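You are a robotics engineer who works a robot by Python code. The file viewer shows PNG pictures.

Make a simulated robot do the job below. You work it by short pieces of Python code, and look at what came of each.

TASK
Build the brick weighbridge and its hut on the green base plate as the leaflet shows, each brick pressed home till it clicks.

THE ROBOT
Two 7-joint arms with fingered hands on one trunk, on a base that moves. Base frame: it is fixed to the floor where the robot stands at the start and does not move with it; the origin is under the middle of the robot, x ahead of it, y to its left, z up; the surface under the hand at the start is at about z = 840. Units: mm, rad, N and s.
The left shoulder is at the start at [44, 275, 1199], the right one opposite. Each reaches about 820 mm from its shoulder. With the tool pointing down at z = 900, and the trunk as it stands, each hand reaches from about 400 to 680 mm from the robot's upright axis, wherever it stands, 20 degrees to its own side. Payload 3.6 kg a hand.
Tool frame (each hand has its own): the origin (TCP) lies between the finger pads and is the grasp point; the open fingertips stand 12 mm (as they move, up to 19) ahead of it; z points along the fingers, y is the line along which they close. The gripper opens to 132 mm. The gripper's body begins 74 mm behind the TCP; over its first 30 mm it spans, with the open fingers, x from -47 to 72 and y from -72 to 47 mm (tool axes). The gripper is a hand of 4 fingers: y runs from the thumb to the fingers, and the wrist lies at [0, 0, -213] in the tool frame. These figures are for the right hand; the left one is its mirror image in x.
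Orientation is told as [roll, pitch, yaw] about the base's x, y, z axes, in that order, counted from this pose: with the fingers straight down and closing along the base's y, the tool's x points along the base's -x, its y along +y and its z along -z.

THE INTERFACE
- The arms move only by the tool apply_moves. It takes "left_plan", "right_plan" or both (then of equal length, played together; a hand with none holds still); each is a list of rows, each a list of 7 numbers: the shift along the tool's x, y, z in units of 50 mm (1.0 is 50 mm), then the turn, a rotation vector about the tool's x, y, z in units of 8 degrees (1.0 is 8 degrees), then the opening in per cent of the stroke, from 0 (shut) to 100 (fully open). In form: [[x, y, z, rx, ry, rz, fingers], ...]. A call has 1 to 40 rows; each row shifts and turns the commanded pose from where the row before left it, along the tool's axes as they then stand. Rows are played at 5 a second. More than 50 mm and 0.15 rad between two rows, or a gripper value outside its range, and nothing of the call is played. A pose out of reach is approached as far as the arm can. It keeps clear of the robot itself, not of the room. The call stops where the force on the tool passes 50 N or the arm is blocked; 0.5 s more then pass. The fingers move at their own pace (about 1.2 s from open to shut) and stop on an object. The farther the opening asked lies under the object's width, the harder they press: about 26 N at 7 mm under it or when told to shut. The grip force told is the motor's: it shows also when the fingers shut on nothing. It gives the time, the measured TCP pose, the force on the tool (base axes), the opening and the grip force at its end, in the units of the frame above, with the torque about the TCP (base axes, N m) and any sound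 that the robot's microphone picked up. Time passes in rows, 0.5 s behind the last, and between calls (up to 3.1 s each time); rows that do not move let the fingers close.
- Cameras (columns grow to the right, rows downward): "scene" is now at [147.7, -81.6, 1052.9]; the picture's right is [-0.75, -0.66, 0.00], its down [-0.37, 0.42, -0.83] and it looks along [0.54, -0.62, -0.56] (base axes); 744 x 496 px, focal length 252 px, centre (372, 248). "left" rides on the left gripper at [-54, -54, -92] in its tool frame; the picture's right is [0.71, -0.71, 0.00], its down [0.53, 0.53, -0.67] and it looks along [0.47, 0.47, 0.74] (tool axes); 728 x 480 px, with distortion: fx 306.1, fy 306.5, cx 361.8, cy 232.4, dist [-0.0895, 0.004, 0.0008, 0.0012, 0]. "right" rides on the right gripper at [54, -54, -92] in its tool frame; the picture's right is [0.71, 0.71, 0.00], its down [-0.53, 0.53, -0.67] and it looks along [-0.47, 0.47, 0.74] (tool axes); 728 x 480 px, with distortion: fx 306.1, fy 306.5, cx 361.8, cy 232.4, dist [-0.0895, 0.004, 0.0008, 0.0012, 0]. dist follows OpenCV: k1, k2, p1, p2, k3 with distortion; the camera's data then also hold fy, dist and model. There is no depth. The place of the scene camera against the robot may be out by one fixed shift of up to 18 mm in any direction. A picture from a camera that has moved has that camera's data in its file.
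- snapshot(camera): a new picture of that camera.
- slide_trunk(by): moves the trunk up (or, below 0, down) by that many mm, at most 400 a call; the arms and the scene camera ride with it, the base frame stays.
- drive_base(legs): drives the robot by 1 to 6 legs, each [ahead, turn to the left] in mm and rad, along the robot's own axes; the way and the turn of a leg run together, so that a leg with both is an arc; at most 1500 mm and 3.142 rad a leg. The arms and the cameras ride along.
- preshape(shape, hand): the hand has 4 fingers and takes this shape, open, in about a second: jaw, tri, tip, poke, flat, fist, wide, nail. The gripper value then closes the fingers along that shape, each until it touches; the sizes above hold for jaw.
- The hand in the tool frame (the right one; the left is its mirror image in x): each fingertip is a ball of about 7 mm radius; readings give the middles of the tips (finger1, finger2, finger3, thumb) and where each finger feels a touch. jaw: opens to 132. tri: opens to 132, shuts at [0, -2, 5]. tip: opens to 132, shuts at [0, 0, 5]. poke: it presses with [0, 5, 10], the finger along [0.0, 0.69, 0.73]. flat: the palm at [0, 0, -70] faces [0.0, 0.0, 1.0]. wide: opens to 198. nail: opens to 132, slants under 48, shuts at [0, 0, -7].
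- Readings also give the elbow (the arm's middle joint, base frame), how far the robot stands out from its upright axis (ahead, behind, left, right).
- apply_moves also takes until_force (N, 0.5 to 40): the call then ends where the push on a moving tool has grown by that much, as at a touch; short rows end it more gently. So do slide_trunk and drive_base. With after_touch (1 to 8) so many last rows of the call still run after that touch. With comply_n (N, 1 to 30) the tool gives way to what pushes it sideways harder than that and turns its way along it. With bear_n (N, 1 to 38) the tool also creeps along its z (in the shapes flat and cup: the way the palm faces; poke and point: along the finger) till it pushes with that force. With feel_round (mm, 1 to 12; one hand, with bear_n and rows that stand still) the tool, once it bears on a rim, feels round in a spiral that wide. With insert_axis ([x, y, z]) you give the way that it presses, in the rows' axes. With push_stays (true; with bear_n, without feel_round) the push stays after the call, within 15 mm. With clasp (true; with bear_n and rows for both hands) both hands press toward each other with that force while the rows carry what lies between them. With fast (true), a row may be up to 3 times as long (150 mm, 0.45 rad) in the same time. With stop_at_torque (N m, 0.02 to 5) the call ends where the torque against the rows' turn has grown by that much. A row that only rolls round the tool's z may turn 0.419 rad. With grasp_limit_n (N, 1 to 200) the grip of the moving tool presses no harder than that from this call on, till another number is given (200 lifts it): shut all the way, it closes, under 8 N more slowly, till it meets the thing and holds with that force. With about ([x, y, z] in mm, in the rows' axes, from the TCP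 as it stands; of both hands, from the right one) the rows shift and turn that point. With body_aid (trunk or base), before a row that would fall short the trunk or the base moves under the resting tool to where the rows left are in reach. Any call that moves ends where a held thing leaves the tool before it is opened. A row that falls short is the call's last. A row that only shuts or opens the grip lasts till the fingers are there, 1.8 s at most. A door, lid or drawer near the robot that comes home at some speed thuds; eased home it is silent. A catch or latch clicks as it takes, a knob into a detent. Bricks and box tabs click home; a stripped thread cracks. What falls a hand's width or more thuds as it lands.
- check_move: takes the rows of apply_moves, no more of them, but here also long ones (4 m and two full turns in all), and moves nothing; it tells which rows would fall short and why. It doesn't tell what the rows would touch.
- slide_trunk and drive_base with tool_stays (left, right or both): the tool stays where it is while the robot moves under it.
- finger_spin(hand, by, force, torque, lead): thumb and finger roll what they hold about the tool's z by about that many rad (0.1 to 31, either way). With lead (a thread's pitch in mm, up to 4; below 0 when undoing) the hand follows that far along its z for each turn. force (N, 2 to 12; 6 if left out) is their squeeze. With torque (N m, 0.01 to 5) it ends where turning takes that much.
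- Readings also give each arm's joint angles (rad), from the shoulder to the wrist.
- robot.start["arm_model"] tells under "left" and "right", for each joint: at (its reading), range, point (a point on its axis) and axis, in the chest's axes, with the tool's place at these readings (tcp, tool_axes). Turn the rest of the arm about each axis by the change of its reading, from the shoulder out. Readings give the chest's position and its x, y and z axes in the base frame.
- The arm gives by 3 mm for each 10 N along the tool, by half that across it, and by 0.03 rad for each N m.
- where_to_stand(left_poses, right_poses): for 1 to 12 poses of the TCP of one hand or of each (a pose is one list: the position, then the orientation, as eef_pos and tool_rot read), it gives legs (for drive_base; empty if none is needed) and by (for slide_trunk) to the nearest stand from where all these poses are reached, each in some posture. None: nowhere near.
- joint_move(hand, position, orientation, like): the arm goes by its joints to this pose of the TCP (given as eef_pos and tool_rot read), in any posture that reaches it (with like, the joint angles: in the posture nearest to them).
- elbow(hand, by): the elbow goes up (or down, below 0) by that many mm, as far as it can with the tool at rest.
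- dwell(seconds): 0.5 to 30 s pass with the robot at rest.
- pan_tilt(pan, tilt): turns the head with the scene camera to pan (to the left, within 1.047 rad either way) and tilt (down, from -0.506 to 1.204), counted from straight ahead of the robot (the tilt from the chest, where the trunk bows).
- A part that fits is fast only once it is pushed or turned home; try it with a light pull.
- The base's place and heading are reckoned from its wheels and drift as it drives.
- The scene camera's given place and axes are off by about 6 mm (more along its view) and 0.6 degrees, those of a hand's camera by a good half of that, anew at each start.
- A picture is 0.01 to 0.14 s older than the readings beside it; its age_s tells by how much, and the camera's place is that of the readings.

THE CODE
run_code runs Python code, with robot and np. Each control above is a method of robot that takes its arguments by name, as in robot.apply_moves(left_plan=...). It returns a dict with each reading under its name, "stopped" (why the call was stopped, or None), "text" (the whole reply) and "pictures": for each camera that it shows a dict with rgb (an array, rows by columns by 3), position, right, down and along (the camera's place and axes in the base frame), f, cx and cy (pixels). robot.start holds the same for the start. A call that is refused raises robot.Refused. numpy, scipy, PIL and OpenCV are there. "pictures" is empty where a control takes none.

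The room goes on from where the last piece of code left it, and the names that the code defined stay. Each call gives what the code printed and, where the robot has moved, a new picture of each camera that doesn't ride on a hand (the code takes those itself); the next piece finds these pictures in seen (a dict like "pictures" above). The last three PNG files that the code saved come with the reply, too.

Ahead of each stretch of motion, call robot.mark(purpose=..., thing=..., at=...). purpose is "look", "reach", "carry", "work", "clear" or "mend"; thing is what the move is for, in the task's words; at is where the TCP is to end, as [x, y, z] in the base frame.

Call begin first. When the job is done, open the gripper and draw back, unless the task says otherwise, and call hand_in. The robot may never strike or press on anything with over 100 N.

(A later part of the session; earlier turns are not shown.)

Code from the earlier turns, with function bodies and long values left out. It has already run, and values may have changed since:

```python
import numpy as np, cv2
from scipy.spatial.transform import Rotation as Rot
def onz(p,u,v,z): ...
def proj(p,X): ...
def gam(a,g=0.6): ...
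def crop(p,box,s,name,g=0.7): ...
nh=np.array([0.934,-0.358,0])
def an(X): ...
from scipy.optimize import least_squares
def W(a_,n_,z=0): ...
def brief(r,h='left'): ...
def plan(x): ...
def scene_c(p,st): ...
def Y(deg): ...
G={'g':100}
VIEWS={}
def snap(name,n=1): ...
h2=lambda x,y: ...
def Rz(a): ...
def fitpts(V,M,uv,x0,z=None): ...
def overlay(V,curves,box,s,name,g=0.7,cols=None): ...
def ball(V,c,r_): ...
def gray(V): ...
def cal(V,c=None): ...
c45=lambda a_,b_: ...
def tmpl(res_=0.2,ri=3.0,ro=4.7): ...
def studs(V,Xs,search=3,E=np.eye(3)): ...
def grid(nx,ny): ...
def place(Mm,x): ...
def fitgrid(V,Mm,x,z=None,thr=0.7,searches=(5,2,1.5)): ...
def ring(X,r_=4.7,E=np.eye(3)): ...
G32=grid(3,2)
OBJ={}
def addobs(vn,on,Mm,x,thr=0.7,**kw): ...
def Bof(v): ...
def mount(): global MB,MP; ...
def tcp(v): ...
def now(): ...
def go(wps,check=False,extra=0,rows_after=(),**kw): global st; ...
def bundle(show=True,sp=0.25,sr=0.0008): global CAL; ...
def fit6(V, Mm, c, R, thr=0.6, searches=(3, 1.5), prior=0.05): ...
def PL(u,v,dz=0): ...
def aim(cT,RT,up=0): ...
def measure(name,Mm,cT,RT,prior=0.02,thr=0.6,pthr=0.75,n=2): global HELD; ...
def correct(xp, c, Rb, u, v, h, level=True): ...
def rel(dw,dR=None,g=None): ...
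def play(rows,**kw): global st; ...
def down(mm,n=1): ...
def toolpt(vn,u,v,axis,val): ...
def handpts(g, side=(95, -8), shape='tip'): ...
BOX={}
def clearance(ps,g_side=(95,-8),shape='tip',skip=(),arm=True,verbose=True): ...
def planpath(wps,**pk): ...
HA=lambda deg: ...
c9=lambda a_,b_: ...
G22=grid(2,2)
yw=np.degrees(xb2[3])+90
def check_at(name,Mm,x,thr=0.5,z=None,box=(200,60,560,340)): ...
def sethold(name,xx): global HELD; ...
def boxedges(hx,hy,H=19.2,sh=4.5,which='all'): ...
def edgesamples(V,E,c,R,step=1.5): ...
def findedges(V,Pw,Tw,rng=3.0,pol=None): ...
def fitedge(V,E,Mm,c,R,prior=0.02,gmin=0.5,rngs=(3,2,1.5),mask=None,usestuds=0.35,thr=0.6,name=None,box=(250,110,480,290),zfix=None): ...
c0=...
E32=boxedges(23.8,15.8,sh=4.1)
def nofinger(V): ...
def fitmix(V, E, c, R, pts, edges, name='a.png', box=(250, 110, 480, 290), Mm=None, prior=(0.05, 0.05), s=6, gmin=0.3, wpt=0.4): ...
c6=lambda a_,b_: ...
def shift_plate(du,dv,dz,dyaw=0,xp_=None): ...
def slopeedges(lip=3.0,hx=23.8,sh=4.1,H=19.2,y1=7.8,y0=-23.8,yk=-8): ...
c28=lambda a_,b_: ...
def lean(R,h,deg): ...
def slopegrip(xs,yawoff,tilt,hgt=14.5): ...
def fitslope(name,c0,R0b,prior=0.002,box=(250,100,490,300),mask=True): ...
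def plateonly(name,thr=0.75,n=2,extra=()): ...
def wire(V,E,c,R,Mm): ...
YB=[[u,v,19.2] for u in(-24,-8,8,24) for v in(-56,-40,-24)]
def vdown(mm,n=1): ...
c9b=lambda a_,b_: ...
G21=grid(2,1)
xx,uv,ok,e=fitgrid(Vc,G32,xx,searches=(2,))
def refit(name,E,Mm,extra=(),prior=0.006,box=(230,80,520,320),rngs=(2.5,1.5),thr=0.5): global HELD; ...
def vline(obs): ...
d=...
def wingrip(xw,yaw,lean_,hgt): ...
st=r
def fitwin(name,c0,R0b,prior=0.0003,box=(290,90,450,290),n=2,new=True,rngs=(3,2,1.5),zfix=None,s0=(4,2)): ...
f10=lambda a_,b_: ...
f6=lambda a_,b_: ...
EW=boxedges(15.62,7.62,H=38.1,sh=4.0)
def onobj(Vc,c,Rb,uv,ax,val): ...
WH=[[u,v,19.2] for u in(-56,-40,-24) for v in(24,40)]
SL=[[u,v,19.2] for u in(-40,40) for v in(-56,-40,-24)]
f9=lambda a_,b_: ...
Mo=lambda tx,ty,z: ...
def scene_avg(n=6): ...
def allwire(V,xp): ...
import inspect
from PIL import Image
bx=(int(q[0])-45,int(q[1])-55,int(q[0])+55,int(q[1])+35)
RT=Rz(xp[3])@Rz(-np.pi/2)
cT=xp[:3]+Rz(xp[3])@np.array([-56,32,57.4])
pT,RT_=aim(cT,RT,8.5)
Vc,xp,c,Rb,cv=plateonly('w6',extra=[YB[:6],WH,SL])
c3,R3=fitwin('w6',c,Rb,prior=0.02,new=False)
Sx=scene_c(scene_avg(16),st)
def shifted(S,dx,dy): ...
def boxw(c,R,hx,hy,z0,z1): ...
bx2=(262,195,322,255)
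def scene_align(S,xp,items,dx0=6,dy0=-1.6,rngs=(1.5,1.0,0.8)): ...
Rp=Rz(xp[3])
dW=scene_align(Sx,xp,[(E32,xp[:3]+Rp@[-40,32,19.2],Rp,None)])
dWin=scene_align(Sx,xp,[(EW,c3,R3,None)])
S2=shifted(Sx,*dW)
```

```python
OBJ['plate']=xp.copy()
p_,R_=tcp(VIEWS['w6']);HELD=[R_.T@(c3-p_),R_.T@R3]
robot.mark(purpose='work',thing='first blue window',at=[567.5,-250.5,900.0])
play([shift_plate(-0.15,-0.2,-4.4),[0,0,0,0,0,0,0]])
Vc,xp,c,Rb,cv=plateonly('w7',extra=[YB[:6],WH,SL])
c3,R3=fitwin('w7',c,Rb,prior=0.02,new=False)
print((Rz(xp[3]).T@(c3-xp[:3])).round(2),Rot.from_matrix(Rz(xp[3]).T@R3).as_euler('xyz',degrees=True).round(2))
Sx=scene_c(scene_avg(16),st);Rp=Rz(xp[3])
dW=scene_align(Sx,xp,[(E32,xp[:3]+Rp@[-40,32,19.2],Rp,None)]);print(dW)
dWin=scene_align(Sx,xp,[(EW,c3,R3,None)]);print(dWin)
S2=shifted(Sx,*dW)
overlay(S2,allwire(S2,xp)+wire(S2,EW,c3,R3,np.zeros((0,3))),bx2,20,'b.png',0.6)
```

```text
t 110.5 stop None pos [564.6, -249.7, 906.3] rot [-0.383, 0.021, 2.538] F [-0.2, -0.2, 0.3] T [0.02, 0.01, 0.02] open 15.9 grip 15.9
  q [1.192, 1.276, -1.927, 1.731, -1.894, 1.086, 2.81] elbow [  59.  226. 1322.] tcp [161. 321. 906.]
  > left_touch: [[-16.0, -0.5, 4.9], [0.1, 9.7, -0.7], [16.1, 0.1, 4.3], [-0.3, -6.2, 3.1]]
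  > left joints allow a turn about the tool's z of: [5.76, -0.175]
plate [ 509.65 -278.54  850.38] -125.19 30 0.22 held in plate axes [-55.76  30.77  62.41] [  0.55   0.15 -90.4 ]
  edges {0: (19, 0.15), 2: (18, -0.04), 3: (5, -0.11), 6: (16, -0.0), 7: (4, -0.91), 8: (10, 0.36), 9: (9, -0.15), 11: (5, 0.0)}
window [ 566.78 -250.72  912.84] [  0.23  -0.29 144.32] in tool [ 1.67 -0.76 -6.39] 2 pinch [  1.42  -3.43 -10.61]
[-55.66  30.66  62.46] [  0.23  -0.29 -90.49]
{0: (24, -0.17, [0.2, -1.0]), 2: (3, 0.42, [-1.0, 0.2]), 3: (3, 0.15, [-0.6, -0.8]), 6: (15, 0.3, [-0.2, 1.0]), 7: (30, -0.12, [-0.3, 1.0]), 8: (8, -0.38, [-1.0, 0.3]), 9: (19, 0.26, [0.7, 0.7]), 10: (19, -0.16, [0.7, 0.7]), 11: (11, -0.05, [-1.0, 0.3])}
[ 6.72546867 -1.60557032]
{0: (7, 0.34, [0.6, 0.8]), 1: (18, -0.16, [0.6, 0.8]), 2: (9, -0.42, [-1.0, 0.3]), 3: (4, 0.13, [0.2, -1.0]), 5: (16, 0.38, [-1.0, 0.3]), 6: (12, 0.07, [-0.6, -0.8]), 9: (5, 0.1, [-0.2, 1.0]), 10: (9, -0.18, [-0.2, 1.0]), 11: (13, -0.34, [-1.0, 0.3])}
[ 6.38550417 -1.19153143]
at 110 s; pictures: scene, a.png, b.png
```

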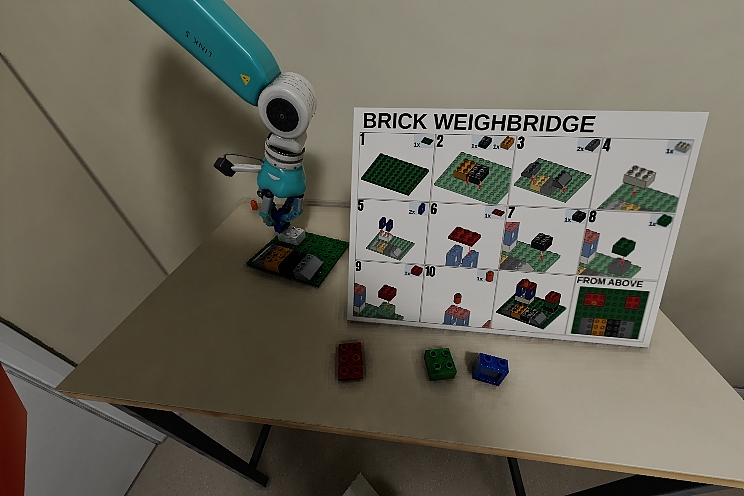

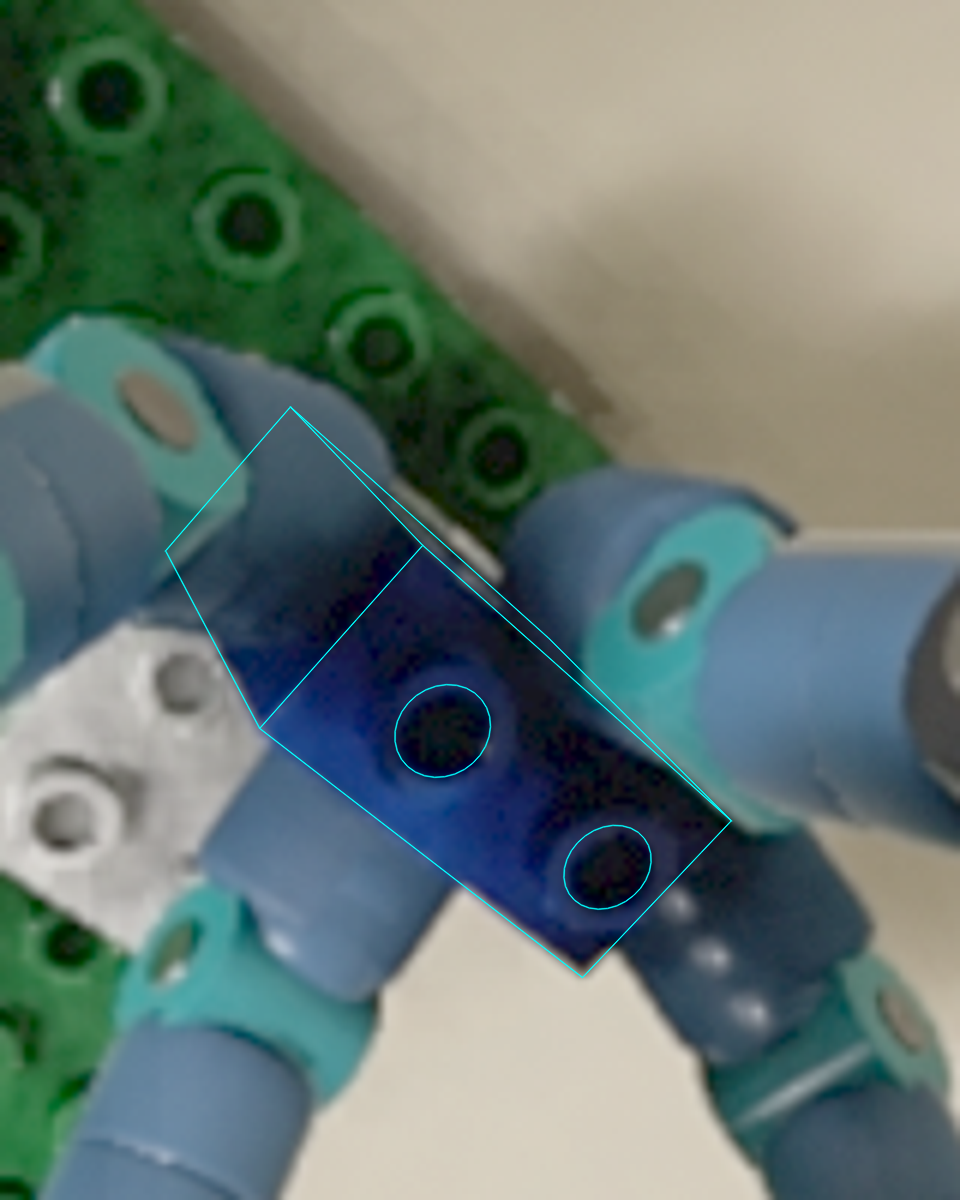

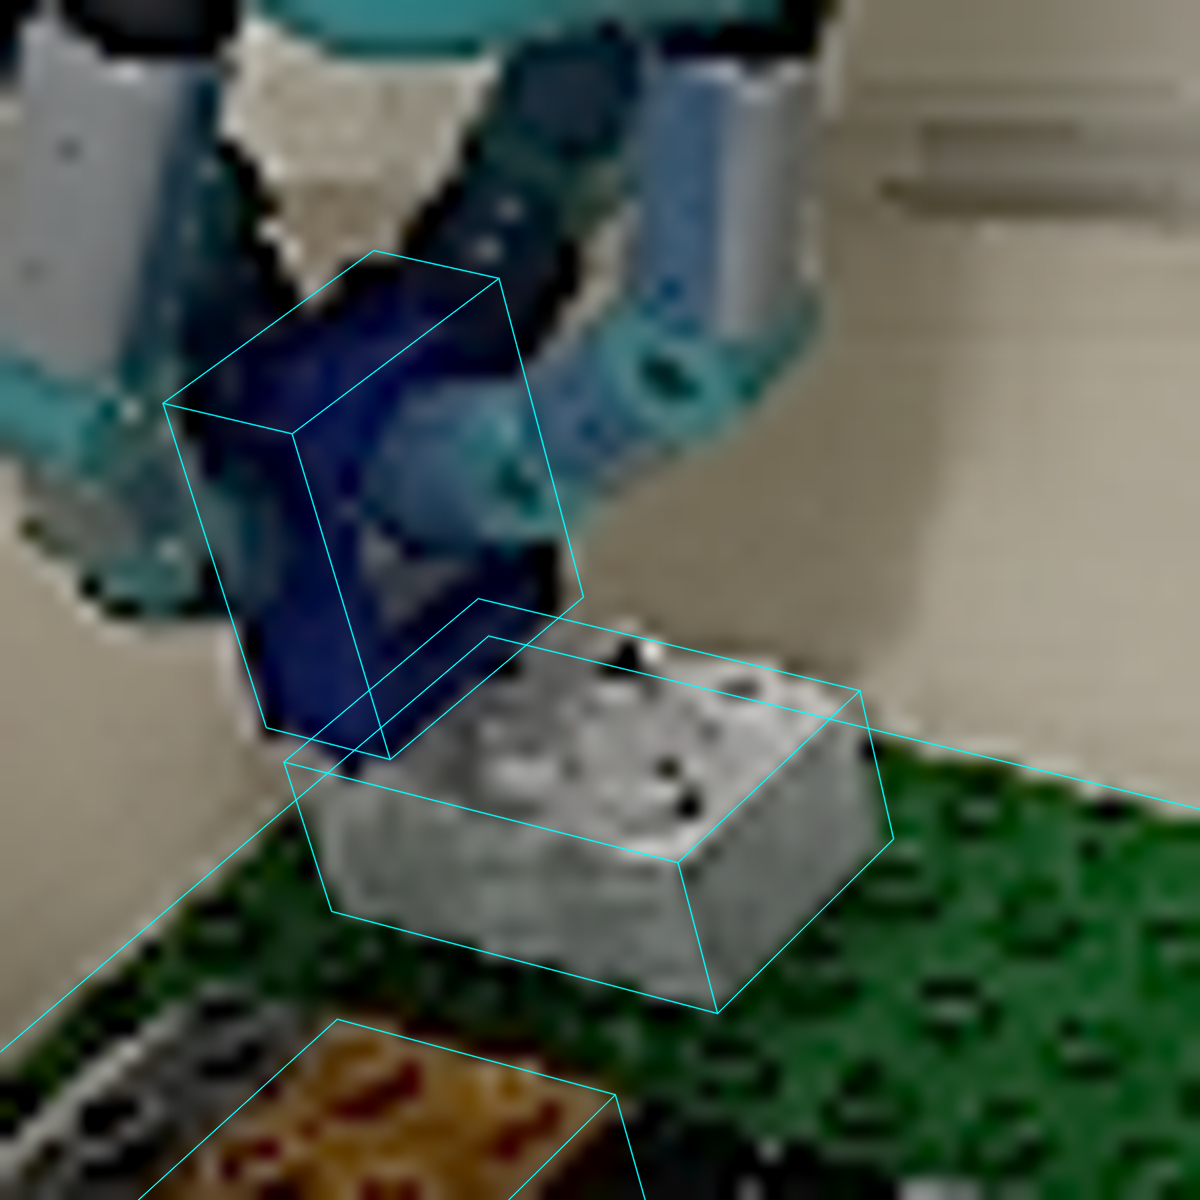

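```python
Vc=cal(snap('w7',12))
overlay(Vc,wire(Vc,E32,xp[:3]+Rp@[-40,32,19.2],Rp,G32)+wire(Vc,EW,c3,R3,G21),(310,135,400,215),14,'a.png',0.5)
crop(Vc,(310,135,400,215),14,'b.png',0.45)
print(Rp.T@(np.array(Vc['position'])-xp[:3]))
```

```text
[-67.64235411 -29.61997376 163.35383283]
at 110 s; pictures: a.png, b.png
```

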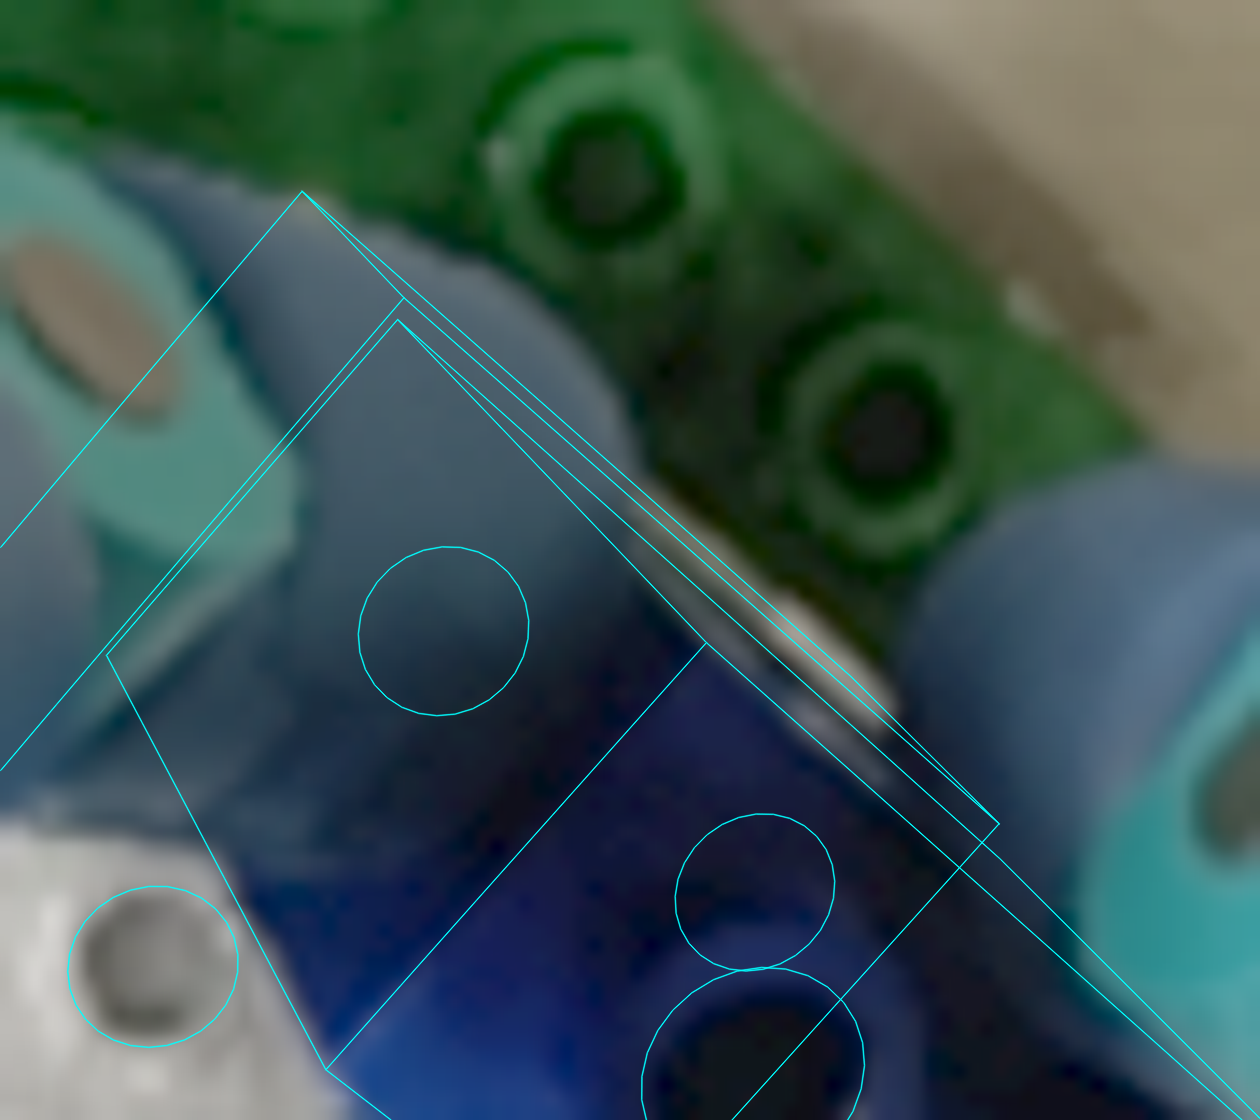

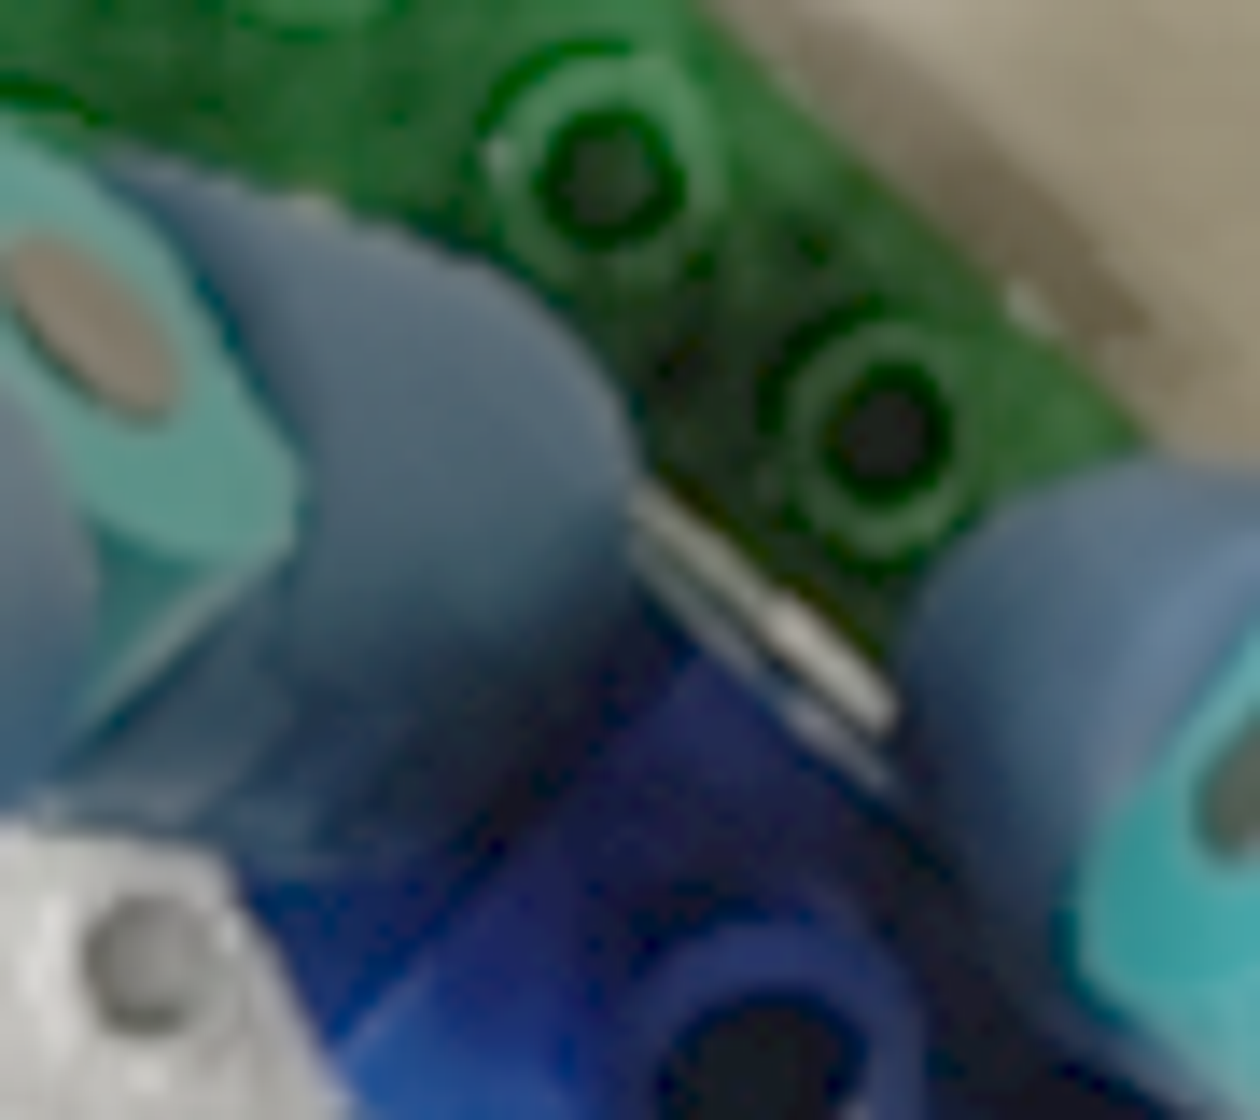

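```python
OBJ['plate']=xp.copy()
r=play([shift_plate(-0.35,1.4,0,0.3)]+vdown(1.3,11),until_force=14)
print([l for l in r['text'].split('\n') if 'heard' in l or 'stop' in l])
Vc,xp,c,Rb,cv=plateonly('w8',extra=[YB[:6],WH,SL])
c3,R3=fitwin('w8',c,Rb,prior=0.03,new=False)
print((Rz(xp[3]).T@(c3-xp[:3])).round(2),Rot.from_matrix(Rz(xp[3]).T@R3).as_euler('xyz',degrees=True).round(2))
Sx=scene_c(scene_avg(8),st);Rp=Rz(xp[3])
dW=scene_align(Sx,xp,[(E32,xp[:3]+Rp@[-40,32,19.2],Rp,None)])
S2=shifted(Sx,*dW)
overlay(S2,wire(S2,EW,xp[:3]+Rp@[-56,32,57.4],Rp@Rz(-np.pi/2),np.zeros((0,3))),bx2,20,'b.png',0.6)
```

```text
t 113.6 stop stopped in row 12 (left hand): the force on the tool changed by as much as was asked; the commanded pose now lies on the row's line, as far along as the tool got pos [567.2, -251.0, 899.1] rot [-0.385, 0.03, 2.551] F [-0.5, 1.4, 3.3] T [-0.06, 0.02, 0.01] open 16.4 grip 16.2
  q [1.175, 1.258, -1.92, 1.702, -1.897, 1.08, 2.817] elbow [  63.  225. 1314.] tcp [161. 323. 899.]
  > left_touch: [[-16.6, -0.1, 4.4], [-0.3, 8.1, -0.6], [15.9, -0.3, 2.8], [-0.6, -5.8, 3.3]]
  > left joints allow a turn about the tool's z of: [5.76, -0.175]
  > heard: click
  > stopped in row 12 (left hand): the force on the tool changed by as much as was asked; the commanded pose now lies on the row's line, as far along as the tool got
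['heard: click', "stopped in row 12 (left hand): the force on the tool changed by as much as was asked; the commanded pose now lies on the row's line, as far along as the tool got"]
plate [ 511.15 -278.44  850.09] -125.22 31 0.29 held in plate axes [-56.46  32.77  55.83] [  0.18   0.37 -89.64]
  edges {0: (19, -0.02), 2: (17, -0.01), 3: (6, 0.17), 6: (15, -0.14), 9: (9, -0.0), 10: (4, 0.21), 11: (4, -0.22)}
window [ 570.12 -251.25  906.78] [  2.89   1.83 144.95] in tool [ 1.52 -0.94 -7.2 ] 2 pinch [  1.64  -4.17 -11.17]
[-56.22  32.5   56.69] [  2.89   1.83 -89.83]
{0: (19, -0.02, [0.2, -1.0]), 2: (9, 0.31, [-1.0, 0.2]), 3: (3, 0.49, [-0.6, -0.8]), 6: (23, 0.11, [-0.2, 1.0]), 7: (30, -0.12, [-0.3, 1.0]), 8: (9, -0.49, [-1.0, 0.3]), 9: (6, 0.34, [0.7, 0.7]), 10: (20, -0.05, [0.7, 0.7]), 11: (8, 0.0, [-1.0, 0.3])}
at 114 s; pictures: scene, a.png, b.png
```

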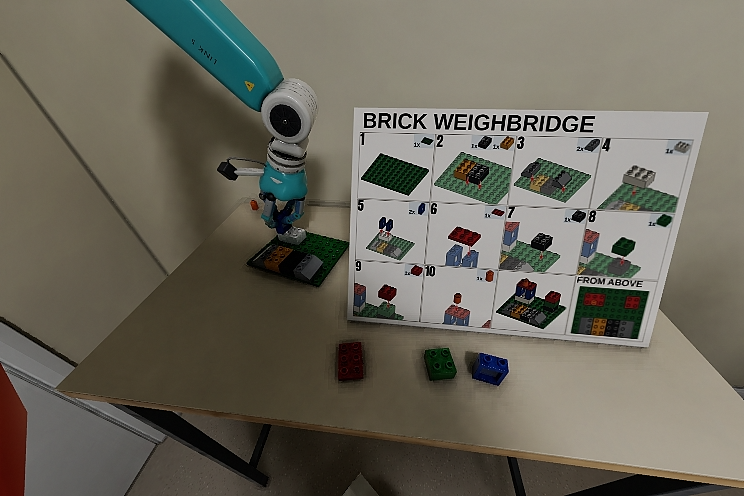

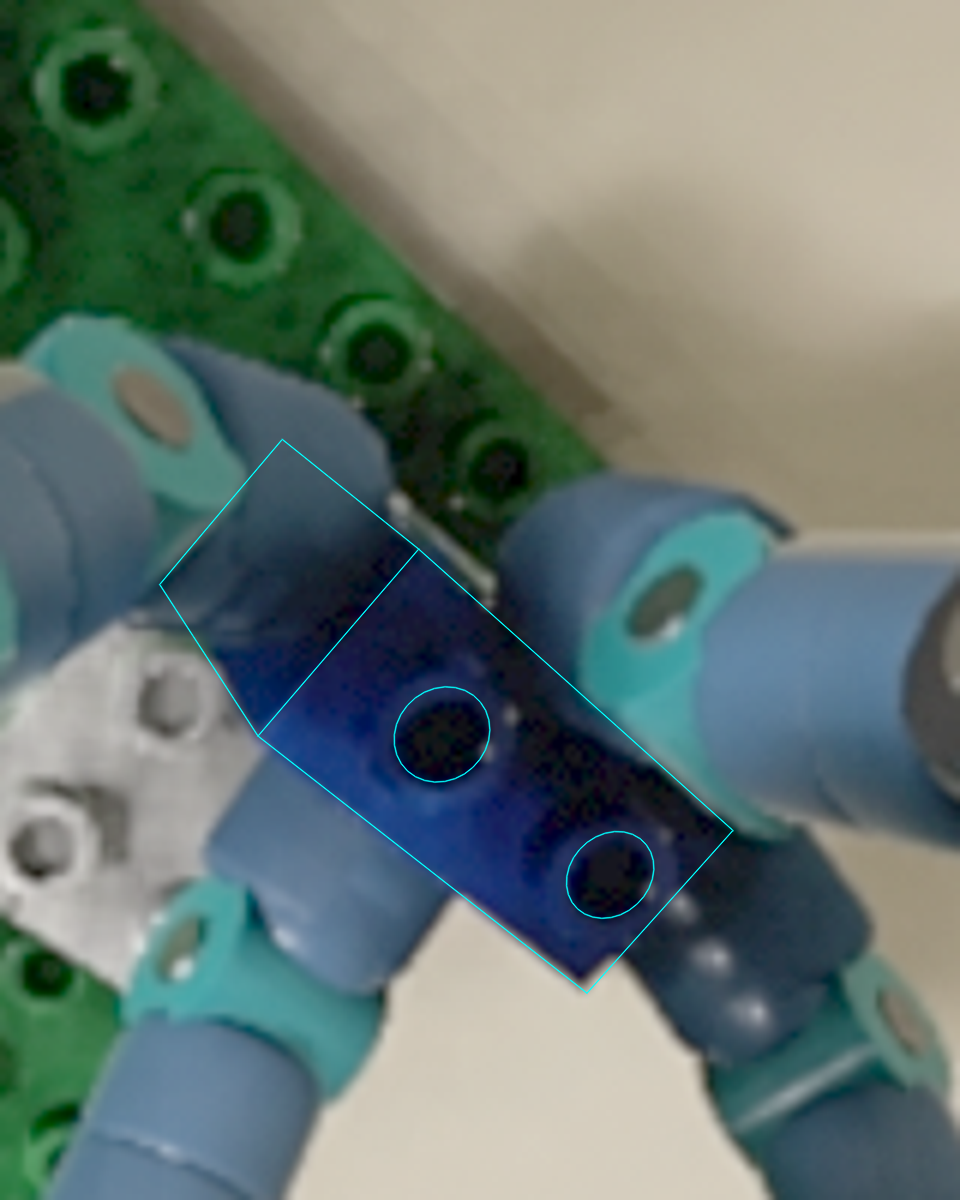

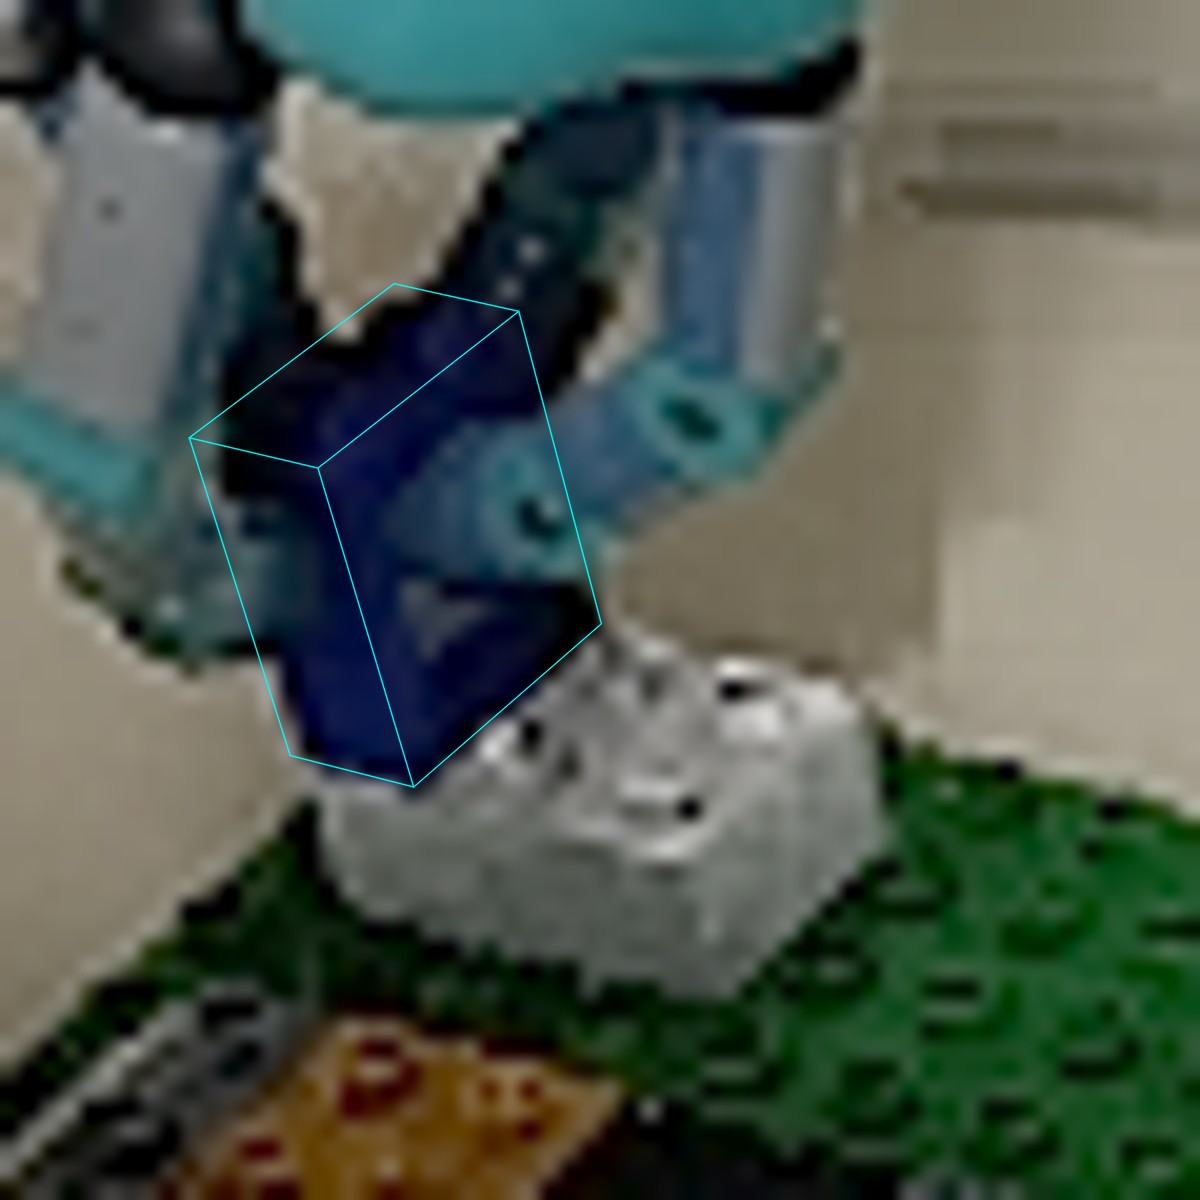

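```python
OBJ['plate']=np.array([510.4,-278.8,850.4,np.radians(-125.2)])
BOX.pop('winF',None);BOX['win1']=(PL(-56,32),OBJ['plate'][3],8,16,908.5)
for k,v in VIEWS.items():
    if 'tips' in v and abs(v['tips'][1][1])<30:print(k,v['tips'])
p,R=now()
wps=[(p+[0,0,0.8],R,36),(p+[0,0,32],R,36,16),(W(185,200,990),Y(115),45),(W(300,60,985),Y(80),55),(W(528,66,930),Y(59),60)]
ps=planpath(wps);print(len(ps))
clearance(ps[4:],shape='jaw')
clearance([(W(528,66,930),Y(59),100)],shape='jaw')
go(wps,check=True)
```

```text
or5 [[-81.6, 0.5, 0.9], [0.4, 26.0, 3.8], [80.7, -0.4, 0.8], [0.4, -27.7, 3.5]]
or6 [[-76.8, 0.2, 4.3], [0.4, 26.0, 3.8], [75.2, -0.7, 4.4], [0.4, -27.7, 3.5]]
or7 [[-76.8, 0.2, 4.3], [0.4, 26.0, 3.8], [75.2, -0.7, 4.4], [0.4, -27.7, 3.5]]
or8 [[-76.8, 0.2, 4.3], [-0.1, 25.7, 2.9], [75.2, -0.7, 4.4], [0.4, -27.7, 3.5]]
or9 [[-76.8, 0.2, 4.3], [-0.4, 25.2, 3.4], [75.2, -0.7, 4.4], [0.4, -27.7, 3.5]]
or10 [[-76.8, 0.2, 4.3], [-0.4, 25.2, 3.4], [75.2, -0.7, 4.4], [0.4, -27.7, 3.5]]
bk3 [[-86.4, 0.5, -2.1], [0.1, 28.5, 4.9], [88.6, 0.0, -3.5], [0.4, -26.5, 4.8]]
bk4 [[-80.4, 0.5, 1.7], [0.1, 28.5, 4.9], [75.5, -0.4, 4.2], [0.3, -25.9, 4.3]]
bk5 [[-80.4, 0.5, 1.7], [0.1, 28.5, 4.9], [75.5, -0.4, 4.2], [0.3, -25.9, 4.3]]
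bk6 [[-80.4, 0.5, 1.7], [-0.8, 28.3, 3.3], [75.5, -0.4, 4.2], [0.3, -25.9, 4.3]]
sn3 [[-88.2, 0.0, -2.1], [-0.1, 29.9, 5.2], [88.0, 0.3, -1.7], [-0.2, -26.8, 5.3]]
sn4 [[-76.6, -0.4, 4.0], [-0.1, 29.9, 5.2], [74.6, 0.4, 3.8], [-0.2, -26.8, 5.3]]
sn5 [[-76.6, -0.4, 4.0], [-0.1, 29.9, 5.2], [74.6, 0.4, 3.8], [-0.2, -26.8, 5.3]]
sn6 [[-76.6, -0.4, 4.0], [0.2, 27.9, 4.4], [77.5, 0.2, 3.4], [-0.2, -26.8, 5.3]]
sf3 [[-87.1, 0.7, -2.0], [0.6, 27.0, 2.8], [85.8, -0.6, -0.1], [0.1, -27.2, 4.3]]
sf4 [[-85.1, 0.3, -1.1], [0.6, 27.0, 2.8], [85.8, -0.6, -0.1], [0.1, -27.2, 4.3]]
sf5 [[-85.1, 0.3, -1.1], [0.6, 27.0, 2.8], [85.8, -0.6, -0.1], [0.1, -27.2, 4.3]]
sf6 [[-85.1, 0.3, -1.1], [-0.1, 27.2, 4.2], [85.8, -0.6, -0.1], [0.1, -27.2, 4.3]]
wh3 [[-88.4, -0.2, -2.2], [-0.4, 18.9, 4.6], [85.7, -0.8, -1.5], [-0.4, -19.3, 3.9]]
wh4 [[-76.2, -0.1, 4.4], [-0.4, 18.9, 4.6], [80.1, 0.2, 1.5], [-0.4, -19.3, 3.9]]
wh5 [[-76.2, -0.1, 4.4], [0.7, 19.9, 3.7], [80.1, 0.2, 1.5], [-0.4, -19.3, 3.9]]
wh6 [[-76.2, -0.1, 4.4], [0.7, 19.9, 3.7], [80.1, 0.2, 1.5], [-0.4, -19.3, 3.9]]
wh7 [[-76.2, -0.1, 4.4], [0.7, 19.9, 3.7], [80.1, 0.2, 1.5], [-0.4, -19.3, 3.9]]
wh8 [[-76.2, -0.1, 4.4], [0.7, 19.9, 3.7], [81.8, 0.4, 2.6], [0.1, -18.0, 3.5]]
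wh9 [[-76.2, -0.1, 4.4], [0.7, 19.9, 3.7], [83.0, 0.0, 1.0], [0.1, -18.0, 3.5]]
tmp [[-75.4, -0.4, 4.2], [-0.4, 18.6, 4.1], [75.7, 0.1, 4.5], [0.0, -19.5, 2.9]]
wh10 [[-75.4, -0.4, 4.2], [-0.4, 18.6, 4.1], [75.7, 0.1, 4.5], [0.0, -19.5, 2.9]]
wf3 [[-20.1, -0.1, 5.2], [0.0, 11.5, 5.6], [21.0, 0.3, 4.2], [-0.3, -11.0, 5.1]]
wf4 [[-19.5, -0.5, 5.2], [0.0, 9.1, 2.9], [19.1, -0.5, 4.1], [-0.2, -9.4, 4.4]]
w5 [[-19.5, -0.5, 5.2], [0.0, 9.1, 2.9], [19.1, -0.5, 4.1], [-0.2, -9.4, 4.4]]
w6 [[-19.5, -0.5, 5.2], [0.0, 9.1, 2.9], [19.1, -0.5, 4.1], [-0.2, -9.4, 4.4]]
w7 [[-19.5, -0.5, 5.2], [-0.4, 8.7, 4.8], [19.1, -0.5, 4.1], [-0.2, -9.4, 4.4]]
w8 [[-19.7, -0.1, 3.7], [-0.4, 8.7, 4.8], [19.1, -0.5, 4.1], [0.0, -9.6, 4.3]]
19
{'winN': (41.5, 13), 'win1': (42.9, 0), '-ik': (-59.3, 7)} q [ 1.48  0.43 -1.84  1.76 -1.75  1.02  2.1 ] elbow [ 325.  202. 1299.]
{'leaflet': (33.6, 0), '-ik': (-0.0, 0)} q [ 1.41  0.45 -1.77  1.76 -1.8   1.09  2.09] elbow [ 316.  205. 1283.]
19 rows: left hand would fall short: row 12 (row 12: joint 3, 4 at its end (1 is at the shoulder); short by 38.0 mm and 0.122 rad; another posture of the arm reaches the last pose; with body_aid the robot looks for a place from which the rows are in reach)
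left fingertips at the last pose, as now bent (base frame): [[202.0, -485.0, 926.0], [184.0, -497.0, 926.0], [182.0, -518.0, 926.0], [200.0, -506.0, 926.0]]
at 114 s; pictures: scene
```

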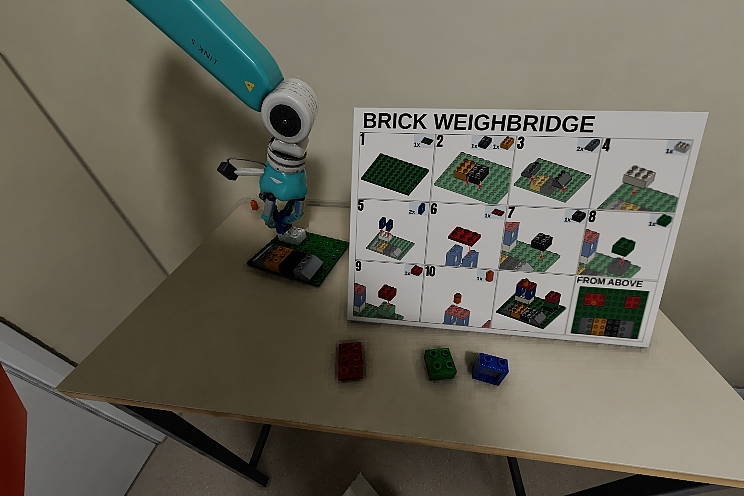

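```python
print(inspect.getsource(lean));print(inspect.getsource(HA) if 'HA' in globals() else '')
p,R=now()
for z1,z2,ln,n2 in [(950,915,0,85),(950,925,10,90),(945,915,15,85),(950,935,20,90)]:
    wps=[(p+[0,0,0.8],R,36),(p+[0,0,30],R,36,16),(W(200,205,z1),Y(125),40),(W(300,n2,z2),lean(Y(100),HA(0),ln),45),(W(420,72,z2+5),lean(Y(80),HA(0),ln/2),50),(W(528,68,930),Y(59),60)]
    ps=planpath(wps);print(len(ps),z1,z2,ln,(lean(Y(100),HA(0),ln)[:,2]@nh).round(2))
    clearance(ps[4:],shape='jaw')
    go(wps,check=True)
```

```text
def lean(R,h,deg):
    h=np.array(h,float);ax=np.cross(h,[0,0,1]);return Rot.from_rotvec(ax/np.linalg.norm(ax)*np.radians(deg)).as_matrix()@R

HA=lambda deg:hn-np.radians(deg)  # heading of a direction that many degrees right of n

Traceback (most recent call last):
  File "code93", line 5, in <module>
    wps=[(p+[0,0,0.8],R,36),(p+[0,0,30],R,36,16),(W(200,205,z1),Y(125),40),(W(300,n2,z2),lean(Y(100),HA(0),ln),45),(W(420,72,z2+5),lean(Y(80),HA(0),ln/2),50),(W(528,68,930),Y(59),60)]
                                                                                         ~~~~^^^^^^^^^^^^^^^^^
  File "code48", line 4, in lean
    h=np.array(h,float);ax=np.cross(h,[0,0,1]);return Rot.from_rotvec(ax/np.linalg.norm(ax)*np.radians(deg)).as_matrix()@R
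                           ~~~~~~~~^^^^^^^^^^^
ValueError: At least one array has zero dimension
at 114 s; pictures: none, as the robot has not moved
```

```python
p,R=now()
for z1,z2,ln,n2 in [(950,915,0,85),(950,925,10,90),(945,915,15,85),(950,935,20,90)]:
    wps=[(p+[0,0,0.8],R,36),(p+[0,0,30],R,36,16),(W(200,205,z1),Y(125),40),(W(300,n2,z2),lean(Y(100),-nh,ln),45),(W(420,72,z2+5),lean(Y(80),-nh,ln/2),50),(W(528,68,930),Y(59),60)]
    ps=planpath(wps);print(len(ps),z1,z2,ln,(lean(Y(100),-nh,ln)[:,2]@nh).round(2))
    clearance(ps[4:],shape='jaw')
    go(wps,check=True)
```

```text
17 950 915 0 0.0
{'leaflet': (35.9, 4), 'winN': (29.9, 10), 'win1': (43.4, 0), '-ik': (-0.0, 12)} q [ 1.42  0.45 -1.77  1.76 -1.79  1.08  2.08] elbow [ 315.  205. 1284.]
17 rows: every row is in reach
left fingertips at the last pose, as now bent (base frame): [[204.0, -486.0, 925.0], [186.0, -498.0, 925.0], [184.0, -518.0, 925.0], [201.0, -507.0, 925.0]]
17 950 925 10 -0.17
{'leaflet': (32.3, 4), 'winN': (34.9, 10), 'win1': (43.4, 0), '-ik': (-0.0, 12)} q [ 1.42  0.45 -1.78  1.76 -1.79  1.07  2.08] elbow [ 316.  205. 1285.]
17 rows: every row is in reach
left fingertips at the last pose, as now bent (base frame): [[203.0, -486.0, 926.0], [186.0, -497.0, 926.0], [184.0, -518.0, 926.0], [201.0, -507.0, 926.0]]
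17 945 915 15 -0.26
{'leaflet': (29.3, 4), 'winN': (29.8, 10), 'win1': (43.1, 0), '-ik': (-0.0, 12)} q [ 1.43  0.45 -1.79  1.76 -1.78  1.07  2.08] elbow [ 317.  204. 1287.]
17 rows: every row is in reach
left fingertips at the last pose, as now bent (base frame): [[204.0, -486.0, 925.0], [186.0, -497.0, 926.0], [184.0, -518.0, 926.0], [201.0, -507.0, 925.0]]
17 950 935 20 -0.34
{'leaflet': (30.6, 4), 'winN': (38.2, 11), '-ik': (-0.0, 12)} q [ 1.44  0.45 -1.8   1.76 -1.78  1.06  2.09] elbow [ 319.  204. 1289.]
17 rows: every row is in reach
left fingertips at the last pose, as now bent (base frame): [[204.0, -486.0, 925.0], [186.0, -497.0, 925.0], [184.0, -518.0, 925.0], [201.0, -507.0, 925.0]]
at 114 s; pictures: scene
```

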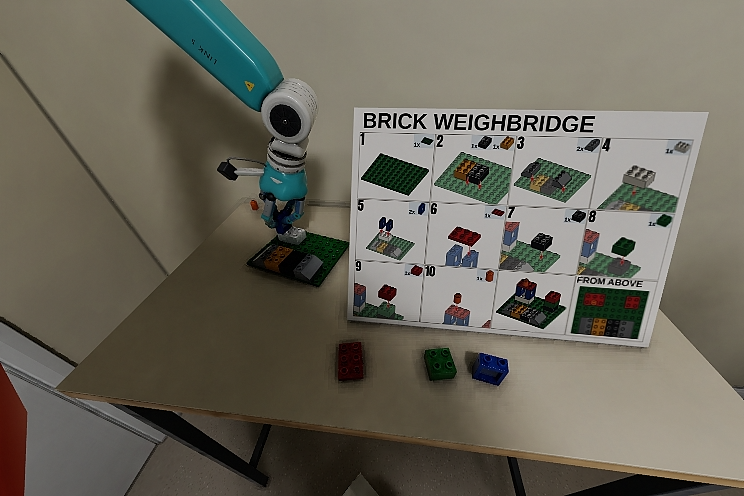

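```python
p,R=now()
robot.mark(purpose='clear',thing='first blue window',at=[float(x) for x in p+[0,0,30]])
play([[0,0,0,0,0,0,36]])
print(st['left_fingertips'])
p,R=now()
pH=W(528,68,930)
wps=[(p+[0,0,30],R,36,16),(W(200,205,950),Y(125),45),(W(300,85,920),lean(Y(100),-nh,4),50),(W(420,70,923),Y(80),60),(pH,Y(59),70)]
robot.mark(purpose='reach',thing='second blue window',at=[float(x) for x in pH])
r=go(wps)
if r and not r['stopped']:
    st=robot.preshape(shape='tri',hand='left');G['g']=100;brief(st);print(st['left_fingertips'])
    V=snap('n1',3);Image.fromarray(gam(V['rgb'],0.7)).resize((1456,960),Image.LANCZOS).save('a.png')
```

```text
t 115.0 stop None pos [567.9, -250.5, 897.4] rot [-0.387, 0.026, 2.551] F [0.0, -0.7, -0.2] T [0.01, 0.0, 0.02] open 48.3 grip 0.1
  q [1.171, 1.257, -1.92, 1.7, -1.897, 1.077, 2.817] elbow [  59.  229. 1316.] tcp [161. 324. 897.]
  > left_mean force: [0.17, -0.1, 1.39]
  > left joints allow a turn about the tool's z of: [5.76, -0.175]
[[-31.7, 0.0, 4.7], [-0.8, 30.4, 5.4], [30.4, -0.3, 5.1], [-0.1, -30.3, 5.7]]
t 118.9 stop None pos [193.7, -502.6, 929.6] rot [0.007, -0.001, 1.022] F [0.4, 0.1, 0.1] T [0.0, -0.01, 0.02] open 90.3 grip 0.1
  q [1.403, 0.445, -1.751, 1.759, -1.794, 1.103, 2.073] elbow [ 317.  206. 1281.] tcp [530.  65. 930.]
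  > left joints allow a turn about the tool's z of: [5.061, -1.571]
  tcp [ 195.16 -501.38  930.53] err [-2.32  0.61  0.53] [ 0.0075  0.0059 -0.0059] rows 17
t 119.8 stop None pos [194.2, -502.8, 930.1] rot [0.008, -0.001, 1.026] F [0.7, -0.4, -0.2] T [0.01, -0.03, 0.0] open 130.8 grip 0.0
  q [1.403, 0.447, -1.751, 1.761, -1.796, 1.101, 2.075] elbow [ 314.  205. 1281.] tcp [530.  65. 930.]
[[-73.8, 0.3, 4.5], [-0.5, 73.8, 4.8], [72.3, 0.2, 5.3], [0.4, -72.7, 5.2]]
at 120 s; pictures: scene, a.png
```

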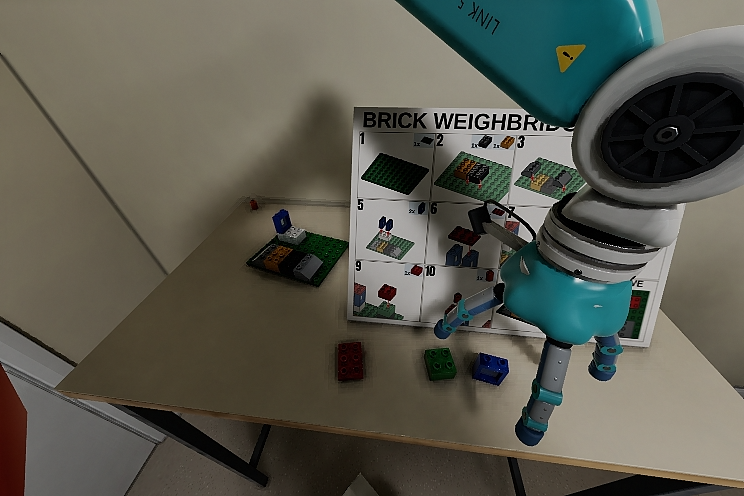

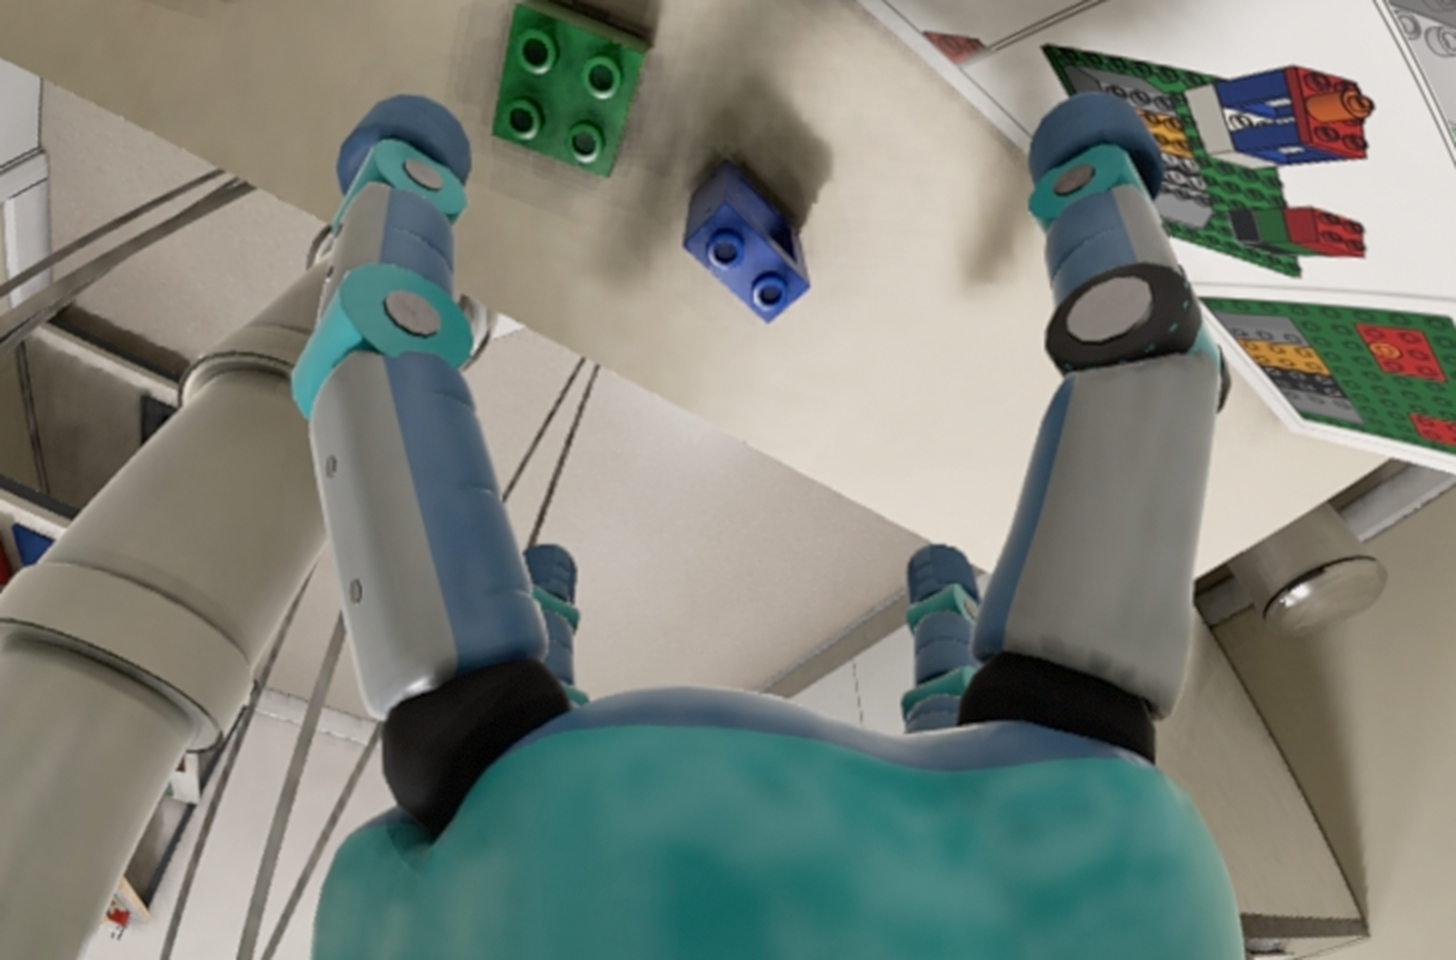

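```python
Vc=cal(VIEWS['n1']);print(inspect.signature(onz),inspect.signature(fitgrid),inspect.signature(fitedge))
A_=onz(Vc,(362.7,123.7),881.9);B_=onz(Vc,(384.7,146.2),881.9);print(A_,B_,np.linalg.norm(A_-B_))
c0=(A_+B_)/2;yw=np.arctan2(*(B_-A_)[[1,0]]);print(an(c0),np.degrees(yw))
cN,RN=fitwin('n1',c0,Rz(yw),new=False,box=(325,65,425,175))
gs=[onz(Vc,(x/2-0.25,y/2-0.25),863.3) for x,y in((537,52),(603,76),(586,143),(524,117))]
gc=np.mean(gs,0);d=gs[1]-gs[0]+gs[2]-gs[3]
xg,uv,ok,e=fitgrid(Vc,G22,np.r_[gc,np.arctan2(d[1],d[0])],thr=0.5,searches=(4,2));print('green',xg,an(xg[:3]),np.degrees(xg[3]),ok,e)
```

```text
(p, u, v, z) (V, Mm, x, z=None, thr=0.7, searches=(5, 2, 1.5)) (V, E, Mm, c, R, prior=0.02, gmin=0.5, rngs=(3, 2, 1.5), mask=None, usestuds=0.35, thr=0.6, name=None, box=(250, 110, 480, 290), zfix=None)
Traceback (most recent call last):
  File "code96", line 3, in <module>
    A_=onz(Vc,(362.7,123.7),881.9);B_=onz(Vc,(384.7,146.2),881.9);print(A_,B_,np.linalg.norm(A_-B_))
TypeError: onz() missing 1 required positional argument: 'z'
at 120 s; pictures: none, as the robot has not moved
```

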